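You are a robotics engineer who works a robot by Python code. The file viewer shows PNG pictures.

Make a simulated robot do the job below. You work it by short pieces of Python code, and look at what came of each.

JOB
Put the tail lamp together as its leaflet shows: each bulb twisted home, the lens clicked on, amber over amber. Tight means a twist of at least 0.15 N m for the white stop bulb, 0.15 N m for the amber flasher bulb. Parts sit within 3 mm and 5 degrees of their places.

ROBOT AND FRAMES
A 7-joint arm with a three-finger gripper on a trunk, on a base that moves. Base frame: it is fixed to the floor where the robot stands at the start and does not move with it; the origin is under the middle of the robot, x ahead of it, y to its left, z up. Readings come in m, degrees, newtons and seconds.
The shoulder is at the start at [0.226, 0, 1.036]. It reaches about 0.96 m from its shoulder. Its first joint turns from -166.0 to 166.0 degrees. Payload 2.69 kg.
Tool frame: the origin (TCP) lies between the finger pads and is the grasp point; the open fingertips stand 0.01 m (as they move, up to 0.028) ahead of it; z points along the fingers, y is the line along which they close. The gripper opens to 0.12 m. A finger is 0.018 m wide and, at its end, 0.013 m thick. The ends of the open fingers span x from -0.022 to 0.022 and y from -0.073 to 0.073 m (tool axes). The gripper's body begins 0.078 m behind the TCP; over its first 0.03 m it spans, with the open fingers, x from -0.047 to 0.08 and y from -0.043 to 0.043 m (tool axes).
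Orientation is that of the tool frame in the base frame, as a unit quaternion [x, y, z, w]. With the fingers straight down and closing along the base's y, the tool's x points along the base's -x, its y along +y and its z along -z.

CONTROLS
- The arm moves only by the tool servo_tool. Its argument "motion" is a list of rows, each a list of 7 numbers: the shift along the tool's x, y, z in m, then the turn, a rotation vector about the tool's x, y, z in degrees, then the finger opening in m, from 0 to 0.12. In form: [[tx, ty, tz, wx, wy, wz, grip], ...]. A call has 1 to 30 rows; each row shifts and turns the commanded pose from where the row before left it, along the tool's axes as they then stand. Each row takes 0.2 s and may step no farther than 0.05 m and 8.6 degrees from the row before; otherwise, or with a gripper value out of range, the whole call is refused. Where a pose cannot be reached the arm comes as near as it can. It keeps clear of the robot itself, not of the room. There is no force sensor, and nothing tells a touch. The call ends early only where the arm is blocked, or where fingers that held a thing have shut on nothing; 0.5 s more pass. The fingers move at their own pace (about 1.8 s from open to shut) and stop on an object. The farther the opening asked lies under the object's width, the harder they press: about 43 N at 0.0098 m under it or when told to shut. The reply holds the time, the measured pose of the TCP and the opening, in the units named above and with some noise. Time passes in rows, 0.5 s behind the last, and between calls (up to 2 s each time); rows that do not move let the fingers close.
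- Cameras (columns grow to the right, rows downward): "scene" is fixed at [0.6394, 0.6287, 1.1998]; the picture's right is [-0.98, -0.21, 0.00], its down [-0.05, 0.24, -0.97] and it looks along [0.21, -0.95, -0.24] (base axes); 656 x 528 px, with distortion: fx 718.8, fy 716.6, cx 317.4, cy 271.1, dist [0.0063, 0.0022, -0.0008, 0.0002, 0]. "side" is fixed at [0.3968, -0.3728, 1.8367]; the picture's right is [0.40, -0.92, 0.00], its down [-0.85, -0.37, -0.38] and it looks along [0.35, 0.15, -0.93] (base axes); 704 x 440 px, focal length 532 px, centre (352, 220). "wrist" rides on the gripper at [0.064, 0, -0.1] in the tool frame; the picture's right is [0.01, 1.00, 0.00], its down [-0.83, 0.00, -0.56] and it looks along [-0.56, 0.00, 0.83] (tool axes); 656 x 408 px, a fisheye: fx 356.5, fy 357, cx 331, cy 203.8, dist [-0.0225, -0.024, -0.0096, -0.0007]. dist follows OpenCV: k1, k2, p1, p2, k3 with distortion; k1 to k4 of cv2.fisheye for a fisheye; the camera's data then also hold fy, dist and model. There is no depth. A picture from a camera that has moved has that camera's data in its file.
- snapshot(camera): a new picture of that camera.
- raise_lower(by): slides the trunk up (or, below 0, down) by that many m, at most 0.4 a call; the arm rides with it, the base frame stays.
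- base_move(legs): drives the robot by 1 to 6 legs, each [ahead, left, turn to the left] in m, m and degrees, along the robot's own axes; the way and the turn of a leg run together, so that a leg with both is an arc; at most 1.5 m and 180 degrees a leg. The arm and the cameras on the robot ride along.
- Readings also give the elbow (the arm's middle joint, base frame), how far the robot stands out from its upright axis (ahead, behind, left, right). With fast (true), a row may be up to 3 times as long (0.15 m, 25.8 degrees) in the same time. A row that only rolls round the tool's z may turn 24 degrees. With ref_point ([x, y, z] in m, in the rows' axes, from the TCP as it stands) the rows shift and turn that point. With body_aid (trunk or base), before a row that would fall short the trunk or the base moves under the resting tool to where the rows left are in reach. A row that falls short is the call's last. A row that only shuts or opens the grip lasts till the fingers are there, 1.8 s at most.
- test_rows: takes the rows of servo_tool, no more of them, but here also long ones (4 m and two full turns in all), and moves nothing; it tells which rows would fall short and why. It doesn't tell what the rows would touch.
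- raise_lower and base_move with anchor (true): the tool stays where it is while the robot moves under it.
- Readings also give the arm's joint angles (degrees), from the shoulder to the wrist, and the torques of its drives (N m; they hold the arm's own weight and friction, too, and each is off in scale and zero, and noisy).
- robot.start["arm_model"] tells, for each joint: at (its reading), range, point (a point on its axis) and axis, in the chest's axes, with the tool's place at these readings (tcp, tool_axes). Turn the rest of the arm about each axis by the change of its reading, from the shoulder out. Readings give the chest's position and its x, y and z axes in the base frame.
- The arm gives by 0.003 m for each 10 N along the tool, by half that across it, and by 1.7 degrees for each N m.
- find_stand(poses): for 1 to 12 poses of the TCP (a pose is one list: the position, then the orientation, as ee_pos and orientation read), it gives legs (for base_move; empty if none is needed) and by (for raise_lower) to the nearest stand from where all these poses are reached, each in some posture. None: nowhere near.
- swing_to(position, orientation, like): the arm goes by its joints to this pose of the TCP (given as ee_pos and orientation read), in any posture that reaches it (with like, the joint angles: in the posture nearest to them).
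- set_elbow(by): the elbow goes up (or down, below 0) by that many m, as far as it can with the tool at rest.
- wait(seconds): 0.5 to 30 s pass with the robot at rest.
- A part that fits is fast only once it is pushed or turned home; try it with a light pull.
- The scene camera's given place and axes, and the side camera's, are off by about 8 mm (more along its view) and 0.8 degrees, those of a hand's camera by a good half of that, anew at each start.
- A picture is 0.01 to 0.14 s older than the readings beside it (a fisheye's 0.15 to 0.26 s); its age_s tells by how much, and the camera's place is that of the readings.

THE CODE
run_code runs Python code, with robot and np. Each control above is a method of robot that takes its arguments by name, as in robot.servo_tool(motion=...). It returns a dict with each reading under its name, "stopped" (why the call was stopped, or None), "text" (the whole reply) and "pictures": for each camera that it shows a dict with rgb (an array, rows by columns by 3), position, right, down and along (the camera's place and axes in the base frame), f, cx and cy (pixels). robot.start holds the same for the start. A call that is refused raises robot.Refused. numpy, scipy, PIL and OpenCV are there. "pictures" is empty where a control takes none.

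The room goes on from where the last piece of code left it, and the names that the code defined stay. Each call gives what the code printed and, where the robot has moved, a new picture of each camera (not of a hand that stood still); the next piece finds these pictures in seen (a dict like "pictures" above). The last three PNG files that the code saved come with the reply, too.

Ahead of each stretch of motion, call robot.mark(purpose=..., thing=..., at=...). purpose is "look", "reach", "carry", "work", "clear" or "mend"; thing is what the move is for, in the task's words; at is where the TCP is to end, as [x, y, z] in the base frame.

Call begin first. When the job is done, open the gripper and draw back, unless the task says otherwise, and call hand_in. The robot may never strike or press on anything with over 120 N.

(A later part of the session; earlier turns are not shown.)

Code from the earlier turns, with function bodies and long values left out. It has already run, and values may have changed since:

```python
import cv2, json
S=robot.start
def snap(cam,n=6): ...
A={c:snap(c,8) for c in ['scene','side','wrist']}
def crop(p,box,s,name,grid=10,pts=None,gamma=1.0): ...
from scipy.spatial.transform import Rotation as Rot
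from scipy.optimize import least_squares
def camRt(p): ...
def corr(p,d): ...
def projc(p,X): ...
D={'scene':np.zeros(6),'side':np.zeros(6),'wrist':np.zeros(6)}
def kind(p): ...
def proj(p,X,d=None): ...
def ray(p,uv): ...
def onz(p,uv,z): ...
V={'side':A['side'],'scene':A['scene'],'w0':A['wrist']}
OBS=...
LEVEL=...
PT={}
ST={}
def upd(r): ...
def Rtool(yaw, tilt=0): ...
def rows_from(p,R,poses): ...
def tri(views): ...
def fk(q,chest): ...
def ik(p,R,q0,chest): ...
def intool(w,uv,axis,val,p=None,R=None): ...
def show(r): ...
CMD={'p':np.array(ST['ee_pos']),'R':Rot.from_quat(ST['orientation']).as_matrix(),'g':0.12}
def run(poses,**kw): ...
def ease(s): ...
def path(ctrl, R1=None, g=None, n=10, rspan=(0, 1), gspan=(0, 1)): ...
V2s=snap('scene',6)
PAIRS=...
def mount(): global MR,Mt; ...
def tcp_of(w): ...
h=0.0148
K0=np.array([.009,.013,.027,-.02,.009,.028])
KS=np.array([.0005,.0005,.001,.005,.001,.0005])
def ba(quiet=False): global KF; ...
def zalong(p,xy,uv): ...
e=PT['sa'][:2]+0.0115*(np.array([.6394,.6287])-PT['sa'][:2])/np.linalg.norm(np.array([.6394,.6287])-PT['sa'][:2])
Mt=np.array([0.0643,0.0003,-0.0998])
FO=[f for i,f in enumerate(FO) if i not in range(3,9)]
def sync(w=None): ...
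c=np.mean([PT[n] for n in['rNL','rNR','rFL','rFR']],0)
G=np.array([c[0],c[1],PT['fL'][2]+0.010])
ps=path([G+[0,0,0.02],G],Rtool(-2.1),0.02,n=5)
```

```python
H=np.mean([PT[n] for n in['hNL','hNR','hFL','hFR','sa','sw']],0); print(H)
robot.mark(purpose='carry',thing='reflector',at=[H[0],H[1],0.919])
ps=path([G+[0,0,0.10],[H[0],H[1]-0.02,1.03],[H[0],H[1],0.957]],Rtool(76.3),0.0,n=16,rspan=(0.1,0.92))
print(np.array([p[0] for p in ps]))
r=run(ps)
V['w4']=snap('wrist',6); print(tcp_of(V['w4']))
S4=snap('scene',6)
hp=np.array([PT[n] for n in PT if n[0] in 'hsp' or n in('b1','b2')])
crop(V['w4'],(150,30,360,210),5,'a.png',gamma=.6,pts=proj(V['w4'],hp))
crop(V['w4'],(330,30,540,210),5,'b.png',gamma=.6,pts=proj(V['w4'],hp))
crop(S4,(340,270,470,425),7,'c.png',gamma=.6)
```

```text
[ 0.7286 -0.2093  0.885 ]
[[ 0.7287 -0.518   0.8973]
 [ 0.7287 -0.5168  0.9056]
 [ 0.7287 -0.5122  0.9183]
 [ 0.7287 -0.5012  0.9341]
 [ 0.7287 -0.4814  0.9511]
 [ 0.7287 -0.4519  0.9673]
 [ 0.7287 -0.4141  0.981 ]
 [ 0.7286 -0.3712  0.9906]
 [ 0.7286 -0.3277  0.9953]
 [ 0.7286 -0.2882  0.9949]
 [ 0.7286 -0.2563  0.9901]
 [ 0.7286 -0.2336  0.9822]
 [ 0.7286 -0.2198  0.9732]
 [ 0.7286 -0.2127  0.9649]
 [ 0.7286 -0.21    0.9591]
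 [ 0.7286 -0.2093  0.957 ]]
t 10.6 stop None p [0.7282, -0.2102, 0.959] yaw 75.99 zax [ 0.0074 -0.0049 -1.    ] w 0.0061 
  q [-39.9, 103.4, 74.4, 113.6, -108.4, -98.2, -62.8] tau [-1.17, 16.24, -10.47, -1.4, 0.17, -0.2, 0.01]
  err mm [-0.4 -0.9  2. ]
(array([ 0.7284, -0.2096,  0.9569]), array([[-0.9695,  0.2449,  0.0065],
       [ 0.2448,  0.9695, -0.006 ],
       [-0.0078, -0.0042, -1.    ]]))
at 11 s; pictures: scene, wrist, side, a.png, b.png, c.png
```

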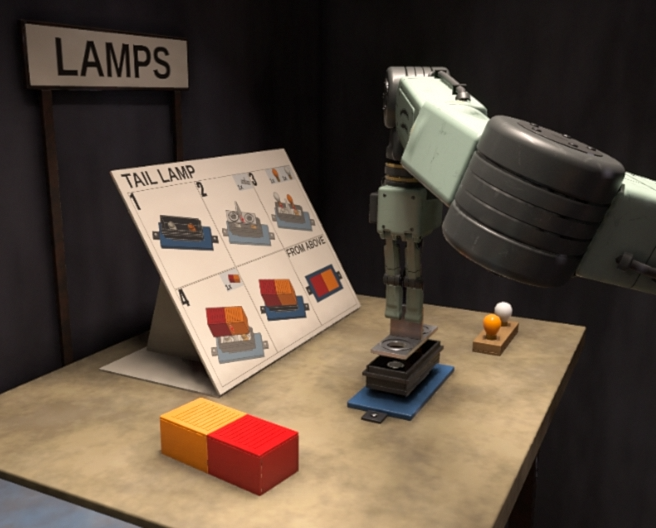

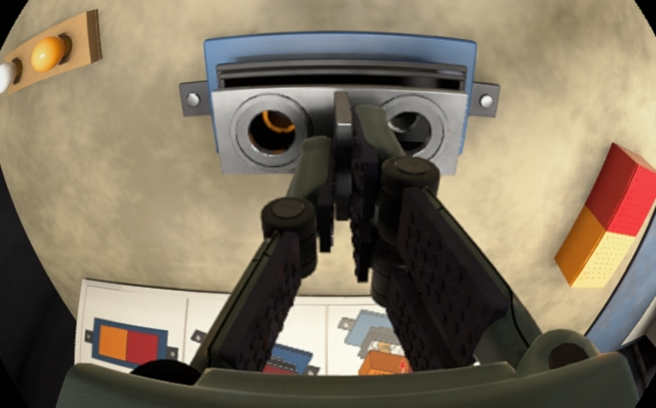

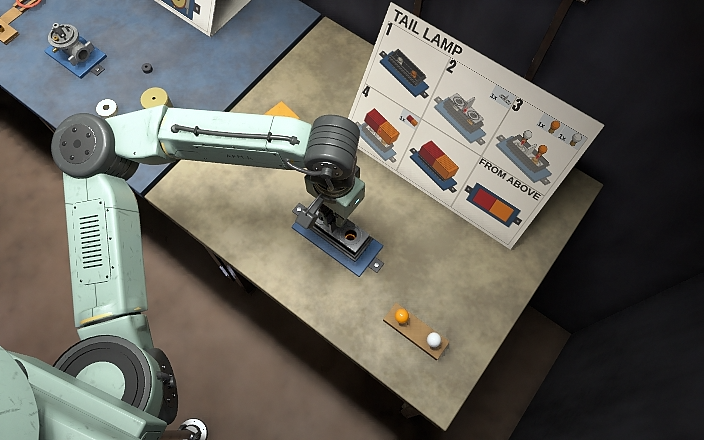

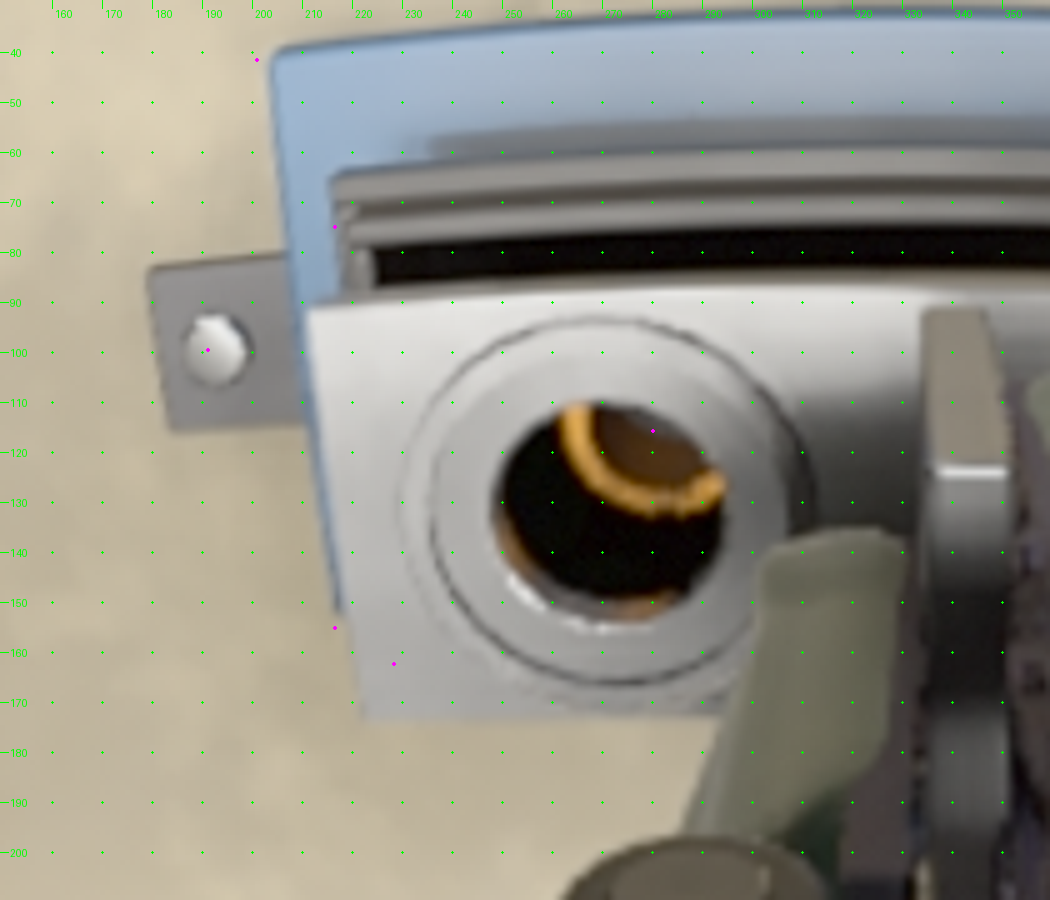

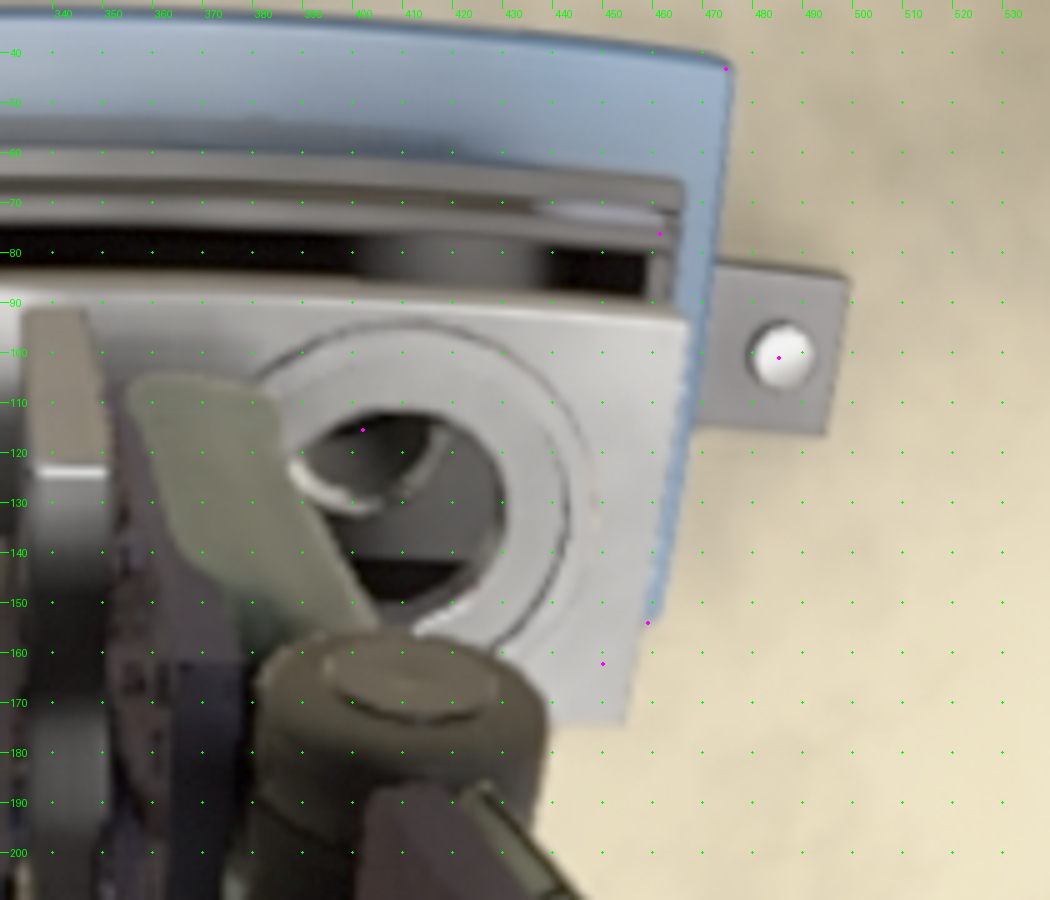

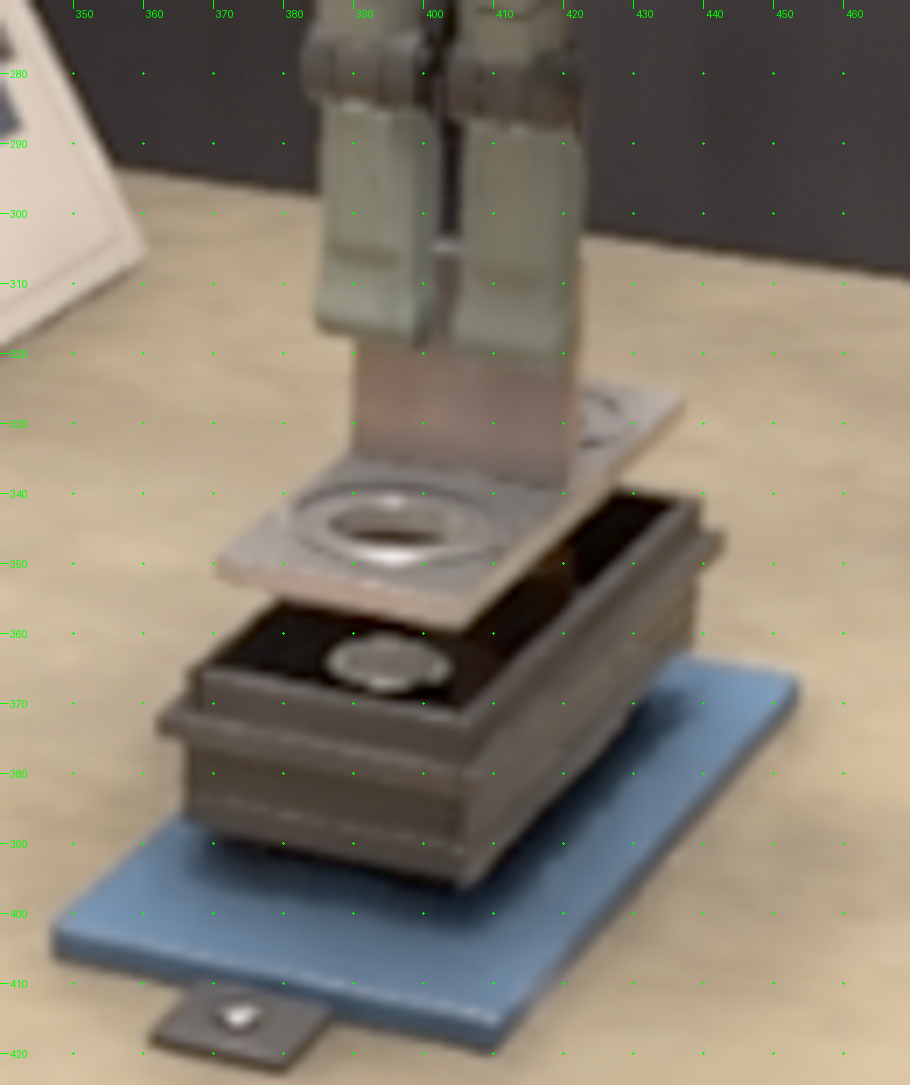

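```python
OBS['w4']=dict(b2=(192.6,99.5),b1=(486,100.6),pNR=(203.5,40),pNL=(476.5,42.5),hNR=(218.3,74.3),hNL=(464,75.3),sa=(281.5,114.5),sw=(403.3,114.7))
V['s4']=S4
OBS['w4'].update(qNR=(211,91.7),qNL=(467.5,93.8),qFL=(454.3,174.8)); OBS['s4']=dict(qNL=(405.7,355),qFL=(370.5,349.3),qNR=(437.5,326))
ba(quiet=['sa','sw','hNL','hNR','hFL','hFR','qNL','qFL','qNR','b1','b2','ba','bw'])
def fitrect(views,L,W,x0):
    def pts(x): return x[:3]+Rot.from_euler('ZYX',x[3:],degrees=True).apply(np.array([[-L/2,W/2,0],[L/2,W/2,0],[-L/2,-W/2,0],[L/2,-W/2,0]]))
    def f(x): return np.concatenate([(proj(p,pts(x)[list(o)])-np.array(list(o.values()))).ravel() for p,o in views])
    s=least_squares(f,x0,x_scale=[.001]*3+[1]*3); print(s.x,s.fun.round(1)); return s.x
rx=fitrect([(V['w4'],{0:(211,91.7),1:(467.5,93.8),2:(222.3,173),3:(454.3,174.8)}),(S4,{0:(437.5,326),1:(405.7,355),3:(370.5,349.3)})],.1174,.043,[.728,-.209,.905,76,0,0])
hz=PT['hNL'][2]
print('rim outer',onz(V['w4'],[(218.3,74.3),(464,75.3)],hz),'inner',onz(V['w4'],[(223.5,79),(458.8,80)],hz))
H=np.mean([PT[n] for n in['hNL','hNR','hFL','hFR']],0); print(H,(PT['sa']+PT['sw'])/2,(PT['b1']+PT['b2'])/2)
for a,b in [('sa','sw'),('hNR','hNL'),('b2','b1'),('pNR','pNL')]:
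    d=PT[b]-PT[a]; print(a,b,np.linalg.norm(d).round(4),np.degrees(np.arctan2(d[1],d[0])).round(2))
th=np.linspace(0,2*np.pi,25)[:-1]
def circ(c,r): return np.array(c)+r*np.c_[np.cos(th),np.sin(th),0*th]
u=np.array([np.cos(np.radians(rx[3])),np.sin(np.radians(rx[3])),0])
crop(V['w4'],(230,85,450,175),5,'a.png',gamma=.6,grid=0,pts=proj(V['w4'],np.r_[circ(PT['sa'],.0105),circ(PT['sw'],.0105),circ(rx[:3]+.032*u,.0113),circ(rx[:3]-.032*u,.0113)]))
crop(V['w4'],(540,130,656,300),6,'b.png',pts=proj(V['w4'],np.array([PT[n] for n in PT if n[0]=='l'])))
crop(V['w4'],(0,0,120,110),8,'c.png',pts=proj(V['w4'],np.array([PT[n] for n in PT if n[0] in 'wb'])))
```

```text
side rms 0.24 {}
scene rms 0.21 {}
w0 rms 0.32 {}
w1 rms 0.29 {}
w2 rms 0.16 {}
w4 rms 0.15 {}
s4 rms 0.28 {}
fingers [[0.4, 0.4], [-0.1, 0.0], [0.7, -0.9], [1.7, -0.2], [0.6, -0.0], [0.3, -0.3], [-0.4, -0.0], [-0.2, 0.5], [-0.5, 0.3], [0.3, -0.6], [-0.2, -0.7]] [ 0.0088  0.0129  0.0268 -0.02    0.0079  0.0284]
{'scene': array([-0.0033,  0.0011, -0.0013, -0.0021, -0.0141, -0.0103]), 'side': array([ 0.0053, -0.0013,  0.0026, -0.0042,  0.007 , -0.001 ]), 'wrist': array([-0.005 ,  0.0029, -0.0013,  0.002 , -0.0006,  0.0005])}
b1 [ 0.7511 -0.1139  0.8436] [0.5 0.5 1. ]
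b2 [ 0.705  -0.3026  0.8435] [0.4 0.4 1. ]
ba [ 0.624  -0.3837  0.8786] [0.5 0.5 0.9]
bw [ 0.6082 -0.4515  0.8787] [0.5 0.4 0.9]
hFL [ 0.7673 -0.1537  0.8863] [0.7 1.  0.9]
hFR [ 0.7379 -0.275   0.8863] [0.6 0.9 0.9]
hNL [ 0.7183 -0.1421  0.8864] [0.4 0.4 0.9]
hNR [ 0.689  -0.2633  0.8863] [0.3 0.4 0.9]
qFL [ 0.7638 -0.1579  0.9056] [0.6 0.4 1. ]
qNL [ 0.7214 -0.1477  0.906 ] [0.4 0.4 1. ]
qNR [ 0.6931 -0.262   0.9063] [0.4 0.5 1.2]
sa [ 0.7208 -0.2394  0.8818] [0.4 0.3 1. ]
sw [ 0.7358 -0.1768  0.8818] [0.4 0.3 1. ]
[ 0.7281 -0.2099  0.9065 75.8795  0.3624 -0.0441] [ 0.2 -0.3 -0.1  0.   0.4  0.3 -0.5 -0.5  0.2 -0.3 -0.5 -0.2  0.1 -0.8]
rim outer [[ 0.689  -0.2632  0.8864]
 [ 0.7183 -0.142   0.8864]] inner [[ 0.6923 -0.2614  0.8864]
 [ 0.7204 -0.1452  0.8864]]
[ 0.7281 -0.2085  0.8863] [ 0.7283 -0.2081  0.8818] [ 0.728  -0.2082  0.8436]
sa sw 0.0644 76.51
hNR hNL 0.1247 76.39
b2 b1 0.1942 76.26
pNR pNL 0.1685 76.16
at 11 s; pictures: a.png, b.png, c.png
```

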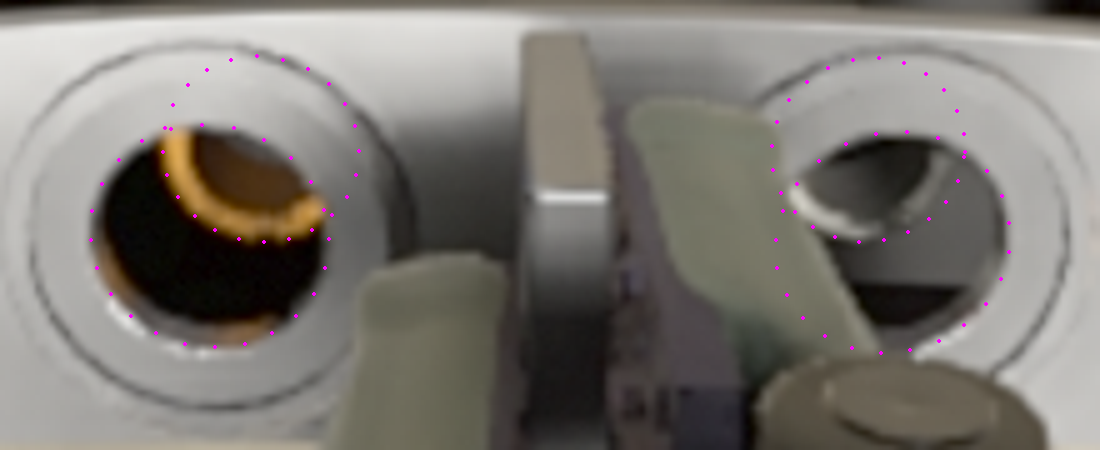

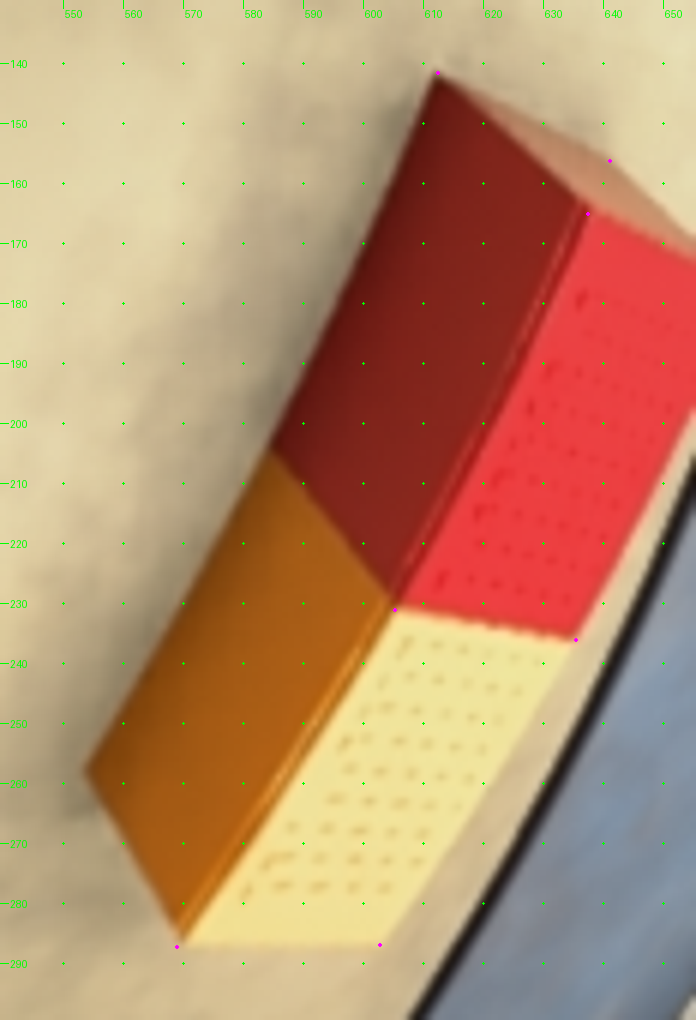

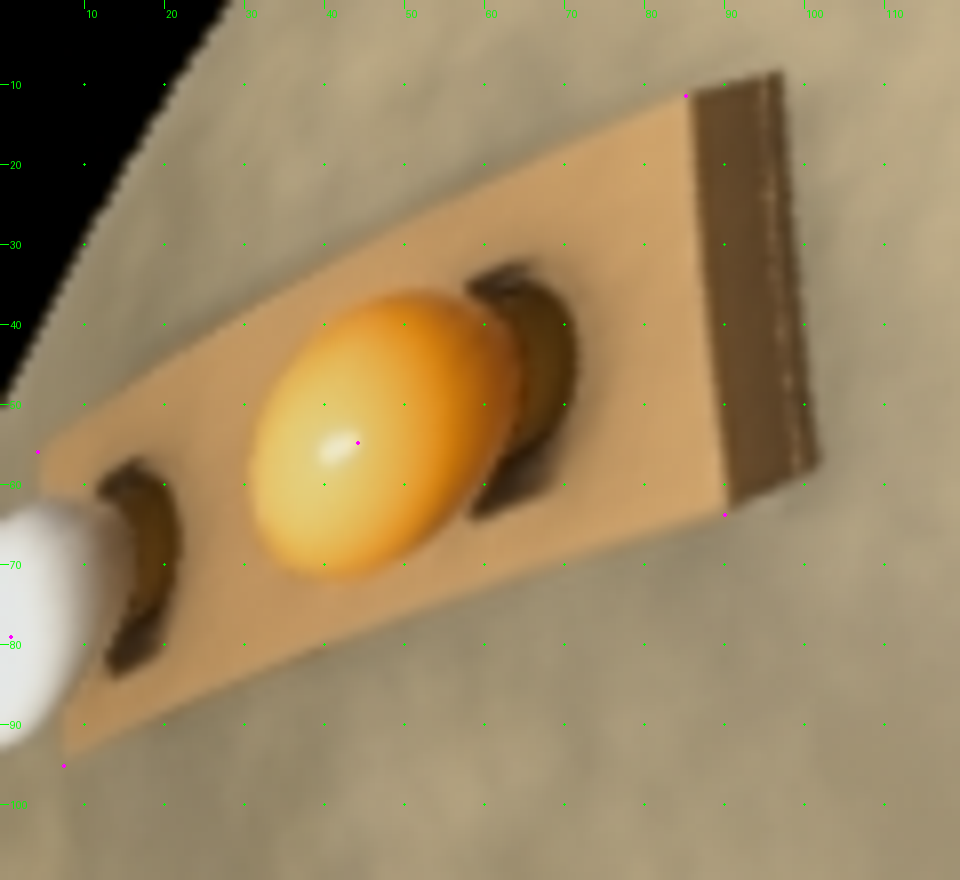

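```python
OBS['w4'].update(lbRR=(612.3,141.3),lRR=(638,164.3),lMR=(605.5,231),lML=(635.5,236.3),lAR=(569.7,287),lAL=(603.3,287),wNL=(85.7,11),wFL=(90.7,63.3))
H=np.array([0.7282,-0.2082,0]); YH=76.3; U=np.array([np.cos(np.radians(YH)),np.sin(np.radians(YH)),0]); N=np.array([U[1],-U[0],0])
t,d=ray(V['w4'],[(415,141.7)]); s=(0.0225-(t-H)@N)/(d[0]@N); zf=(t+s*d[0])[2]; print('floor',zf)
p,R=sync(V['w4'])
off=R.T@(np.array([0.7281,-0.2099,0.9062])-p); print(off)
Rg=Rtool(76.25)
def tcp_for(z): return np.array([H[0],H[1],z])-Rg@off
T=tcp_for(0.8695); print(T)
robot.mark(purpose='carry',thing='reflector',at=T.tolist())
a=tcp_for(0.90)
ps=[(0.5*(p+a)+[0,0,.001],Rg,0),(a,Rg,0)]+[(tcp_for(z),Rg,0) for z in (0.895,0.890,0.885,0.880,0.8755,0.872,0.8695)]
r=run(ps)
V['w5']=snap('wrist',4); print(tcp_of(V['w5']))
crop(V['w5'],(160,30,520,230),3,'a.png',gamma=.6,grid=0)
```

```text
floor 0.8660488779364576
true tcp [ 0.7284 -0.2096  0.9569] yaw 75.83 z [ 0.0065 -0.006  -1.    ] vs cmd mm [-0.1 -0.3 -0.1]
[ 0.0006 -0.0001  0.0507]
[ 0.7289 -0.2082  0.9202]
t 12.7 stop None p [0.7294, -0.2092, 0.9217] yaw 76.56 zax [-0.0033  0.0064 -1.    ] w 0.0061 
  q [-40.1, 101.5, 78.4, 115.3, -105.6, -95.6, -63.6] tau [-1.05, 16.95, -10.45, -0.71, 0.11, -0.24, -0.05]
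  err mm [ 0.5 -1.   1.5]
(array([ 0.7285, -0.2083,  0.922 ]), array([[-0.9723,  0.2338, -0.0021],
       [ 0.2338,  0.9723,  0.0017],
       [ 0.0025,  0.0011, -1.    ]]))
at 13 s; pictures: scene, wrist, side, a.png
```

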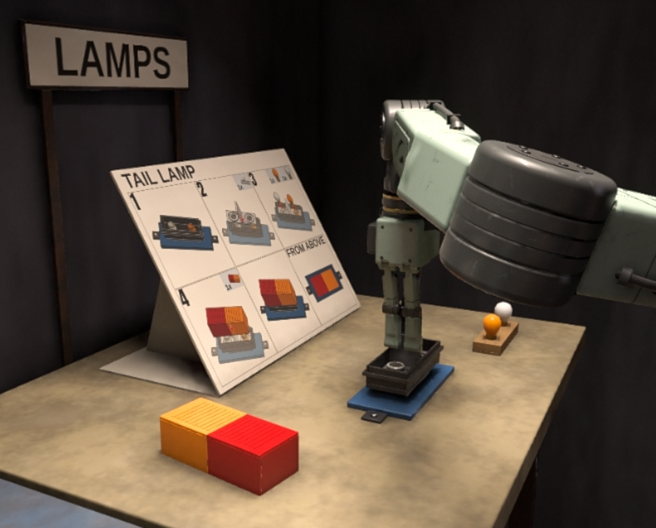

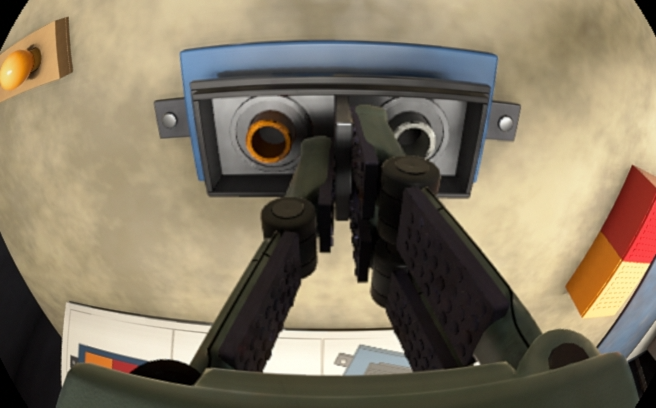

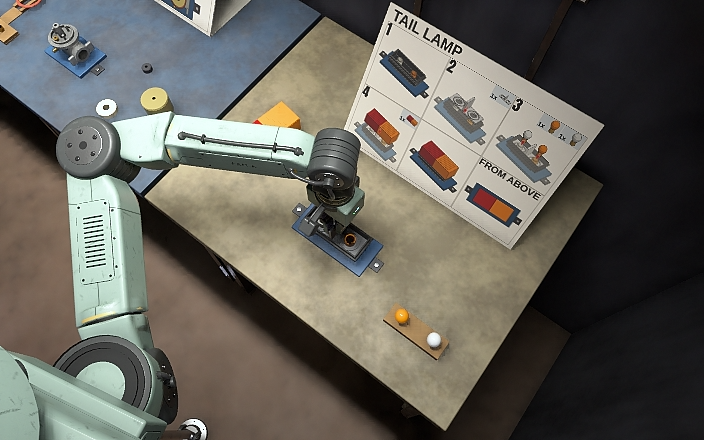

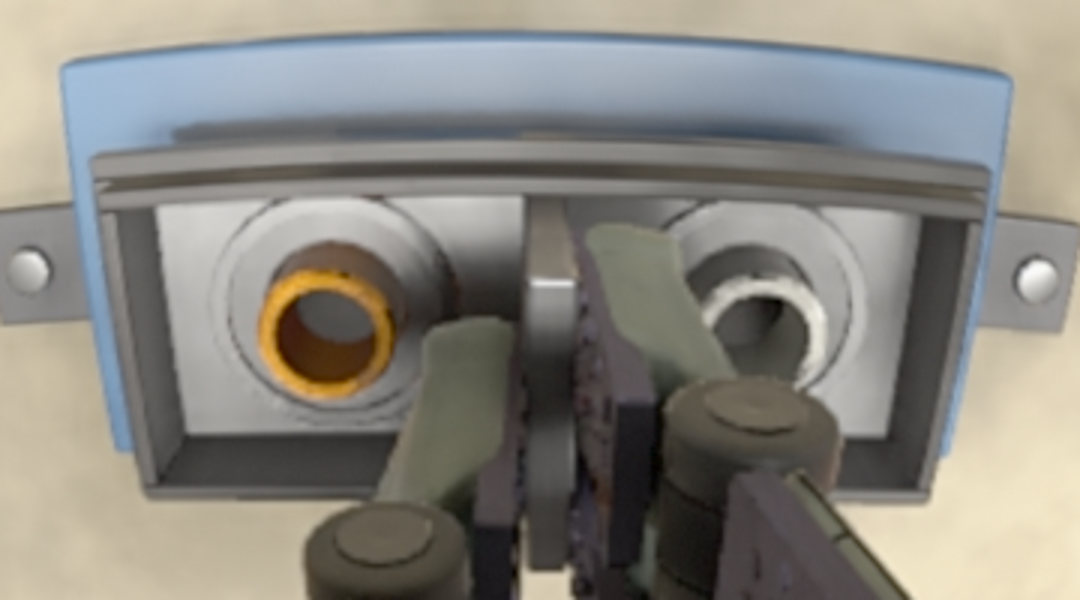

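```python
robot.mark(purpose='work',thing='reflector',at=(T-[0,0,0.004]).tolist())
r=run([(T-[0,0,0.002],Rg,0),(T-[0,0,0.004],Rg,0)])
V['w6']=snap('wrist',4); print(tcp_of(V['w6']))
crop(V['w6'],(160,30,520,230),3,'a.png',gamma=.6,grid=0)
def track(a,b,uv,hw=12):
    g=lambda p:cv2.cvtColor(np.asarray(p['rgb']).astype(np.uint8),cv2.COLOR_RGB2GRAY).astype(np.float32)
    out=[]
    for u,v in uv:
        u=int(round(u));v=int(round(v)); t=g(a)[v-hw:v+hw+1,u-hw:u+hw+1]; m=14; x0=max(u-hw-m,0);y0=max(v-hw-m,0)
        c=cv2.matchTemplate(g(b)[y0:v+hw+m+1,x0:u+hw+m+1],t,cv2.TM_CCOEFF_NORMED); j,i=np.unravel_index(c[1:-1,1:-1].argmax(),c[1:-1,1:-1].shape); i+=1;j+=1
        dx=.5*(c[j,i-1]-c[j,i+1])/(c[j,i-1]-2*c[j,i]+c[j,i+1]); dy=.5*(c[j-1,i]-c[j+1,i])/(c[j-1,i]-2*c[j,i]+c[j+1,i])
        out.append((x0+i+dx+hw-u,y0+j+dy+hw-v,c[j,i]))
    return np.array(out).round(2)
print(track(V['w5'],V['w6'],[(169,120),(505,123),(268,141),(343,124),(238,112)]))
```

```text
t 13.3 stop None p [0.7291, -0.2091, 0.9215] yaw 76.45 zax [ 0.0025  0.0037 -1.    ] w 0.0061 
  q [-40.2, 101.4, 78.4, 115.6, -105.3, -95.4, -63.7] tau [-1.12, 13.81, -6.89, -0.28, 0.27, 0.06, -0.09]
  err mm [ 0.2 -0.9  5.3]
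(array([ 0.7276, -0.2085,  0.9209]), array([[-0.9721,  0.2344,  0.0042],
       [ 0.2344,  0.9721,  0.0025],
       [-0.0035,  0.0034, -1.    ]]))
[[-1.02  0.6   0.96]
 [ 0.79  0.78  0.98]
 [-0.29  1.19  0.97]
 [-0.1  -0.04  0.99]
 [ 0.08  0.13  0.99]]
at 13 s; pictures: scene, wrist, side, a.png
```

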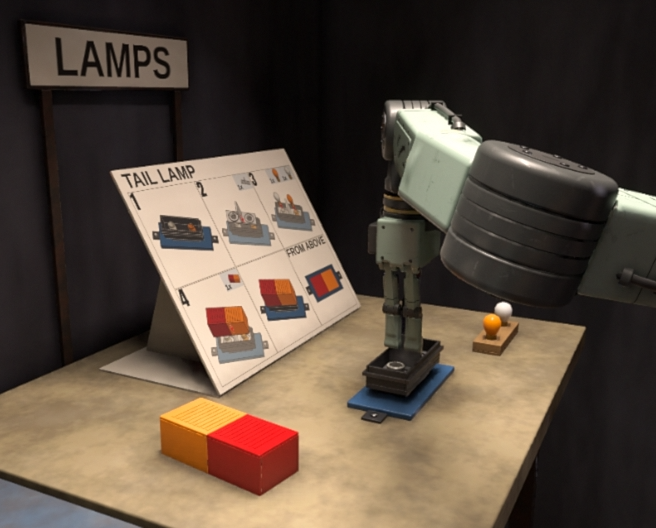

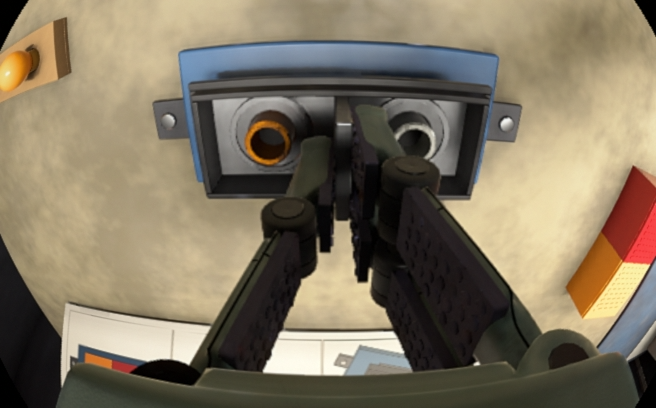

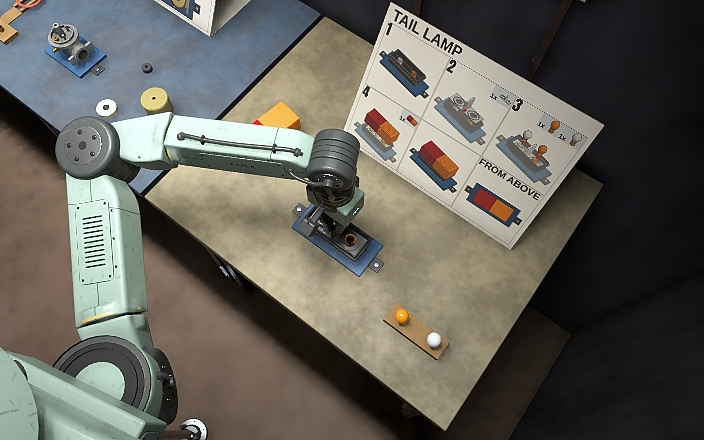

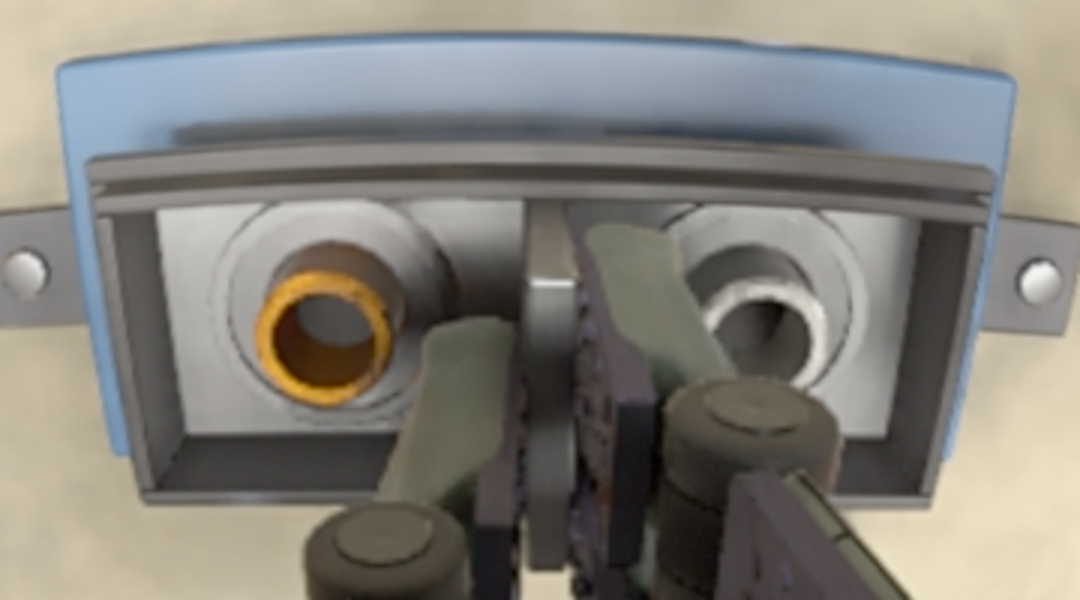

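```python
ba(quiet=['sa','sw','ba','bw'])
robot.mark(purpose='clear',thing='reflector',at=(T+[0,0,0.036]).tolist())
ps=[(T,Rg,0.012),(T,Rg,0.022)]+[(T+[0,0,z],Rg,g) for z,g in ((.005,.03),(.016,.04),(.028,.045),(.036,.045))]
r=run(ps)
GW=PT['bw']+[0,0,0.018]
robot.mark(purpose='reach',thing='white stop bulb',at=GW.tolist())
sync()
V['w7']=snap('wrist',4)
ps=path([CMD['p']+[-0.02,-0.04,0.025],GW+[0,0,0.115],GW+[0,0,0.06],GW],Rtool(121),0.048,n=15,rspan=(0,0.8))
print(np.array([p[0] for p in ps])-GW)
r=run(ps)
V['w8']=snap('wrist',6); print(tcp_of(V['w8'])); S8=snap('scene',6)
crop(V['w7'],(160,30,520,230),3,'a.png',gamma=.6,grid=0)
crop(V['w8'],(240,70,450,240),5,'b.png',gamma=.8,pts=proj(V['w8'],PT['bw']))
crop(S8,(455,260,555,360),9,'c.png',gamma=.7)
```

```text
side rms 0.25 {}
scene rms 0.22 {}
w0 rms 0.33 {}
w1 rms 0.28 {}
w2 rms 0.16 {}
w4 rms 0.14 {}
s4 rms 0.33 {}
fingers [[0.4, 0.4], [-0.2, 0.0], [0.6, -0.9], [1.7, -0.2], [0.6, -0.0], [0.2, -0.3], [-0.5, 0.0], [-0.3, 0.5], [-0.6, 0.4], [0.3, -0.6], [-0.2, -0.7]] [ 0.0088  0.0129  0.0267 -0.02    0.0079  0.0284]
{'scene': array([-0.0029,  0.0008, -0.002 , -0.0024, -0.0145, -0.0105]), 'side': array([ 0.0053, -0.0009,  0.0022, -0.0038,  0.0068, -0.0014]), 'wrist': array([-0.005 ,  0.003 , -0.0014,  0.0024, -0.0005,  0.0005])}
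ba [ 0.6239 -0.3837  0.8786] [0.5 0.5 0.9]
bw [ 0.6081 -0.4515  0.8786] [0.5 0.4 0.9]
sa [ 0.7208 -0.2394  0.8817] [0.4 0.3 1. ]
sw [ 0.7358 -0.1767  0.8817] [0.4 0.3 1. ]
t 15.2 stop None p [0.7292, -0.209, 0.9581] yaw 76.45 zax [ 0.0022  0.0018 -1.    ] w 0.0453 
  q [-39.9, 103.5, 74.4, 113.3, -108.5, -98.6, -63.2] tau [-0.63, 15.7, -10.06, -1.52, 0.17, -0.25, -0.06]
  err mm [ 0.3 -0.8  1.9]
true tcp [ 0.7295 -0.2095  0.9582] yaw 76.41 z [ 0.0054 -0.     -1.    ] vs cmd mm [ 0.6 -1.3  2. ]
[[0.1205 0.2401 0.0627]
 [0.1171 0.2333 0.0659]
 [0.1099 0.219  0.071 ]
 [0.0979 0.1951 0.0772]
 [0.0812 0.1618 0.0831]
 [0.0616 0.1227 0.0866]
 [0.0419 0.0834 0.0859]
 [0.025  0.0498 0.0799]
 [0.0127 0.0253 0.0688]
 [0.0052 0.0104 0.0539]
 [0.0016 0.0032 0.0376]
 [0.0003 0.0007 0.0224]
 [0.     0.0001 0.0103]
 [0.     0.     0.0026]
 [0.     0.     0.    ]]
t 18.5 stop None p [0.6083, -0.4501, 0.8952] yaw 121.10 zax [-0.0104  0.0075 -0.9999] w 0.0483 
  q [-1.3, 106.0, 87.8, 106.7, -106.5, -87.8, -136.4] tau [-1.34, 17.43, -11.2, -1.52, 0.11, -0.17, 0.01]
  err mm [ 0.2  1.4 -1.4]
(array([ 0.6085, -0.4504,  0.8958]), array([[-0.857 , -0.5152, -0.008 ],
       [-0.5153,  0.857 ,  0.0083],
       [ 0.0026,  0.0113, -0.9999]]))
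at 19 s; pictures: scene, wrist, side, a.png, b.png, c.png
```

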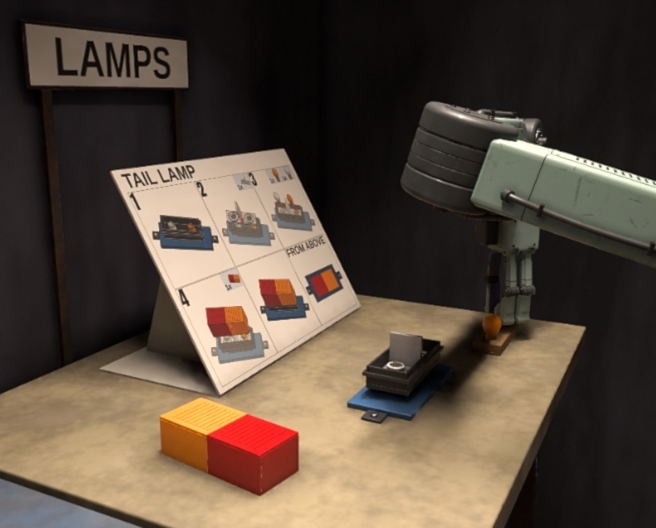

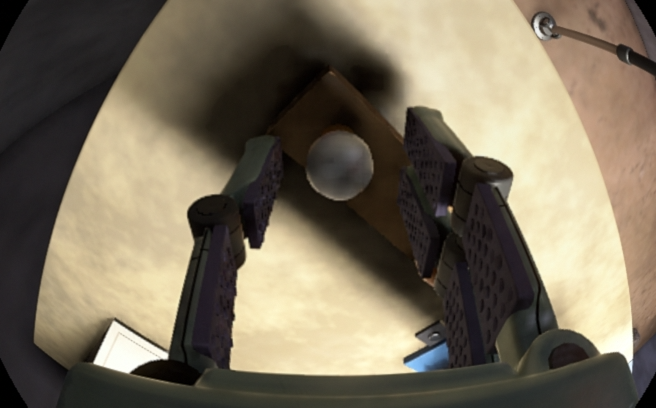

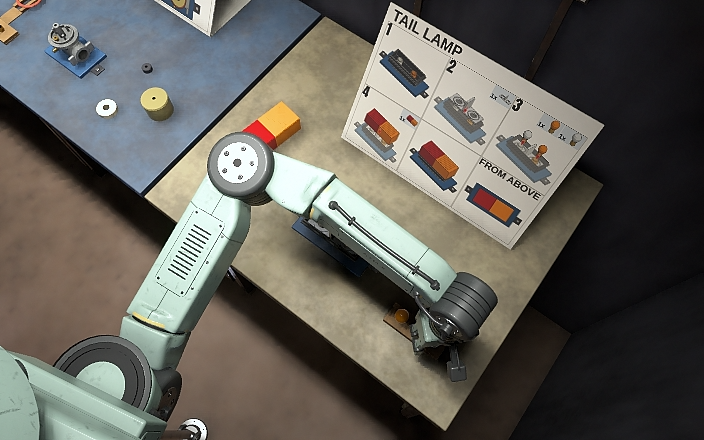

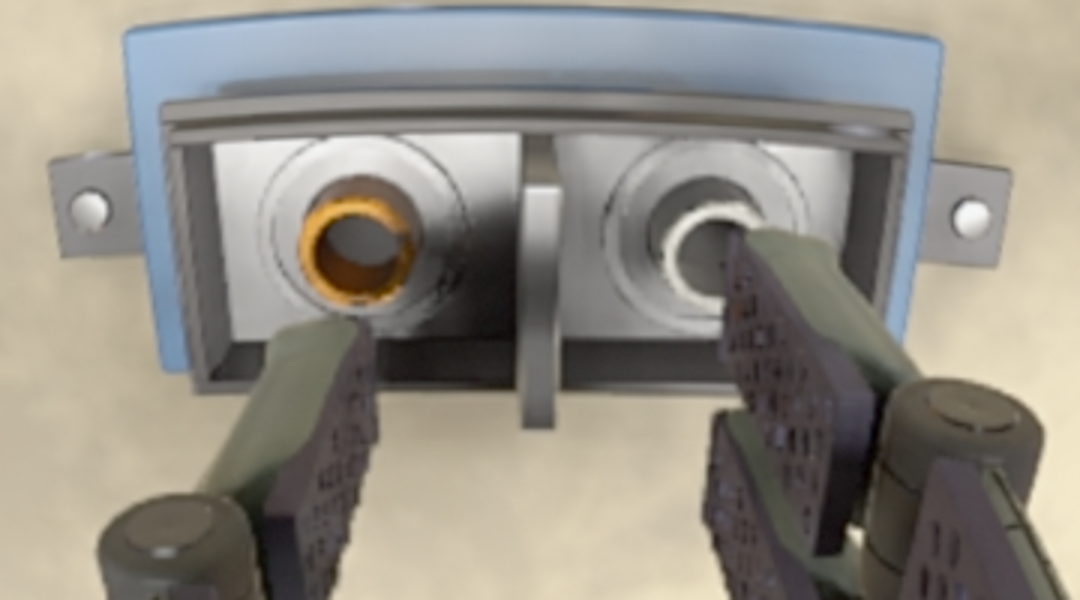

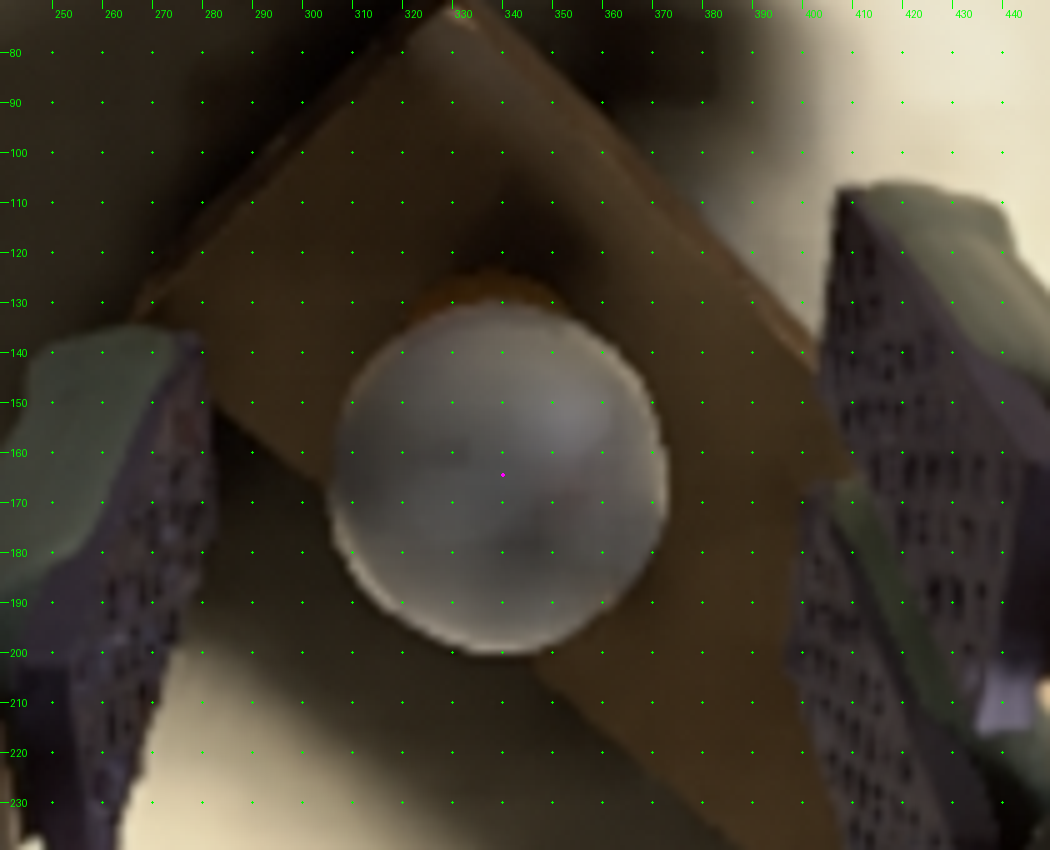

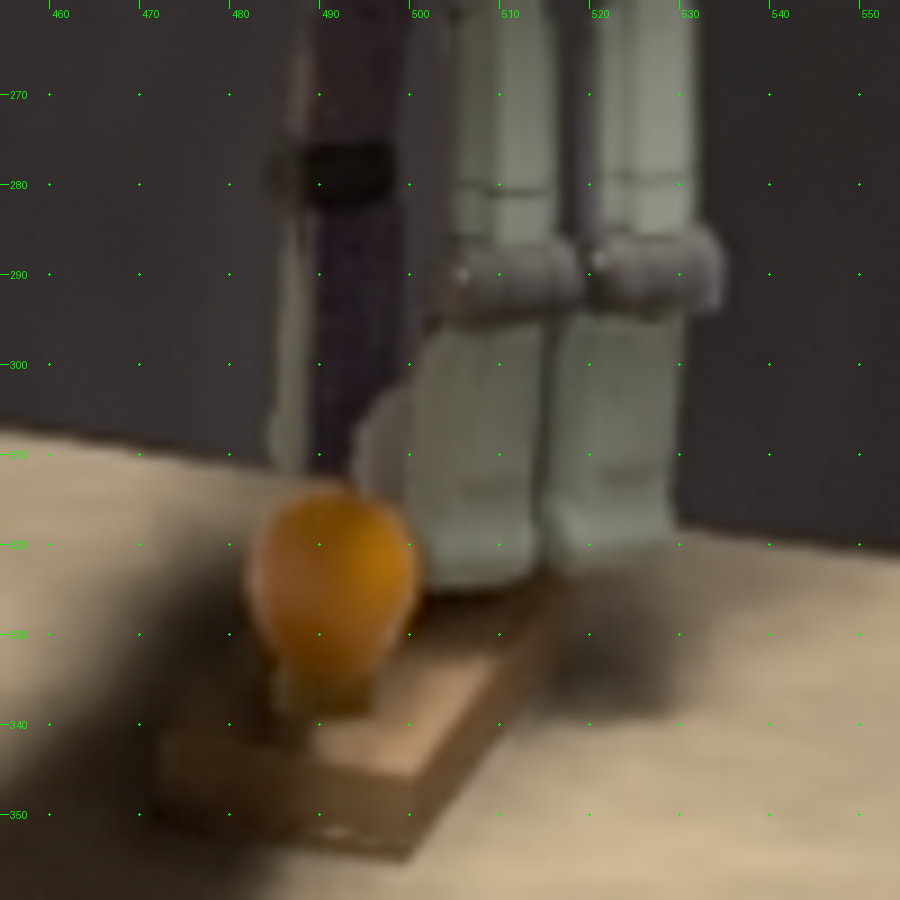

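```python
p,R=sync(V['w8'])
c=onz(V['w8'],[(339.3,166.3)],0.8790)[0]; print(c,R.T@(c-p))
GW=c+[0,0,0.0175]; Rp=Rtool(121)
robot.mark(purpose='reach',thing='white stop bulb',at=GW.tolist())
r=run([(GW,Rp,0.036),(GW,Rp,0.028),(GW,Rp,0.021)])
V['w9']=snap('wrist',6); print(tcp_of(V['w9']))
crop(V['w9'],(240,70,450,240),5,'b.png',gamma=.6)
```

```text
true tcp [ 0.6085 -0.4504  0.8958] yaw 121.02 z [-0.008   0.0083 -0.9999] vs cmd mm [ 0.4  1.1 -0.8]
[ 0.6087 -0.4514  0.879 ] [ 0.0003 -0.0012  0.0168]
t 19.8 stop None p [0.6078, -0.4512, 0.8974] yaw 121.10 zax [ 0.003  -0.0033 -1.    ] w 0.024 
  q [-1.5, 106.2, 87.5, 107.2, -105.9, -87.4, -136.8] tau [-1.17, 17.76, -10.78, -1.22, 0.05, -0.19, -0.01]
  err mm [-0.9  0.2  0.9]
(array([ 0.6074, -0.4517,  0.8968]), array([[-0.8576, -0.5142,  0.0053],
       [-0.5143,  0.8576, -0.0044],
       [-0.0023, -0.0065, -1.    ]]))
at 20 s; pictures: scene, wrist, side, b.png
```

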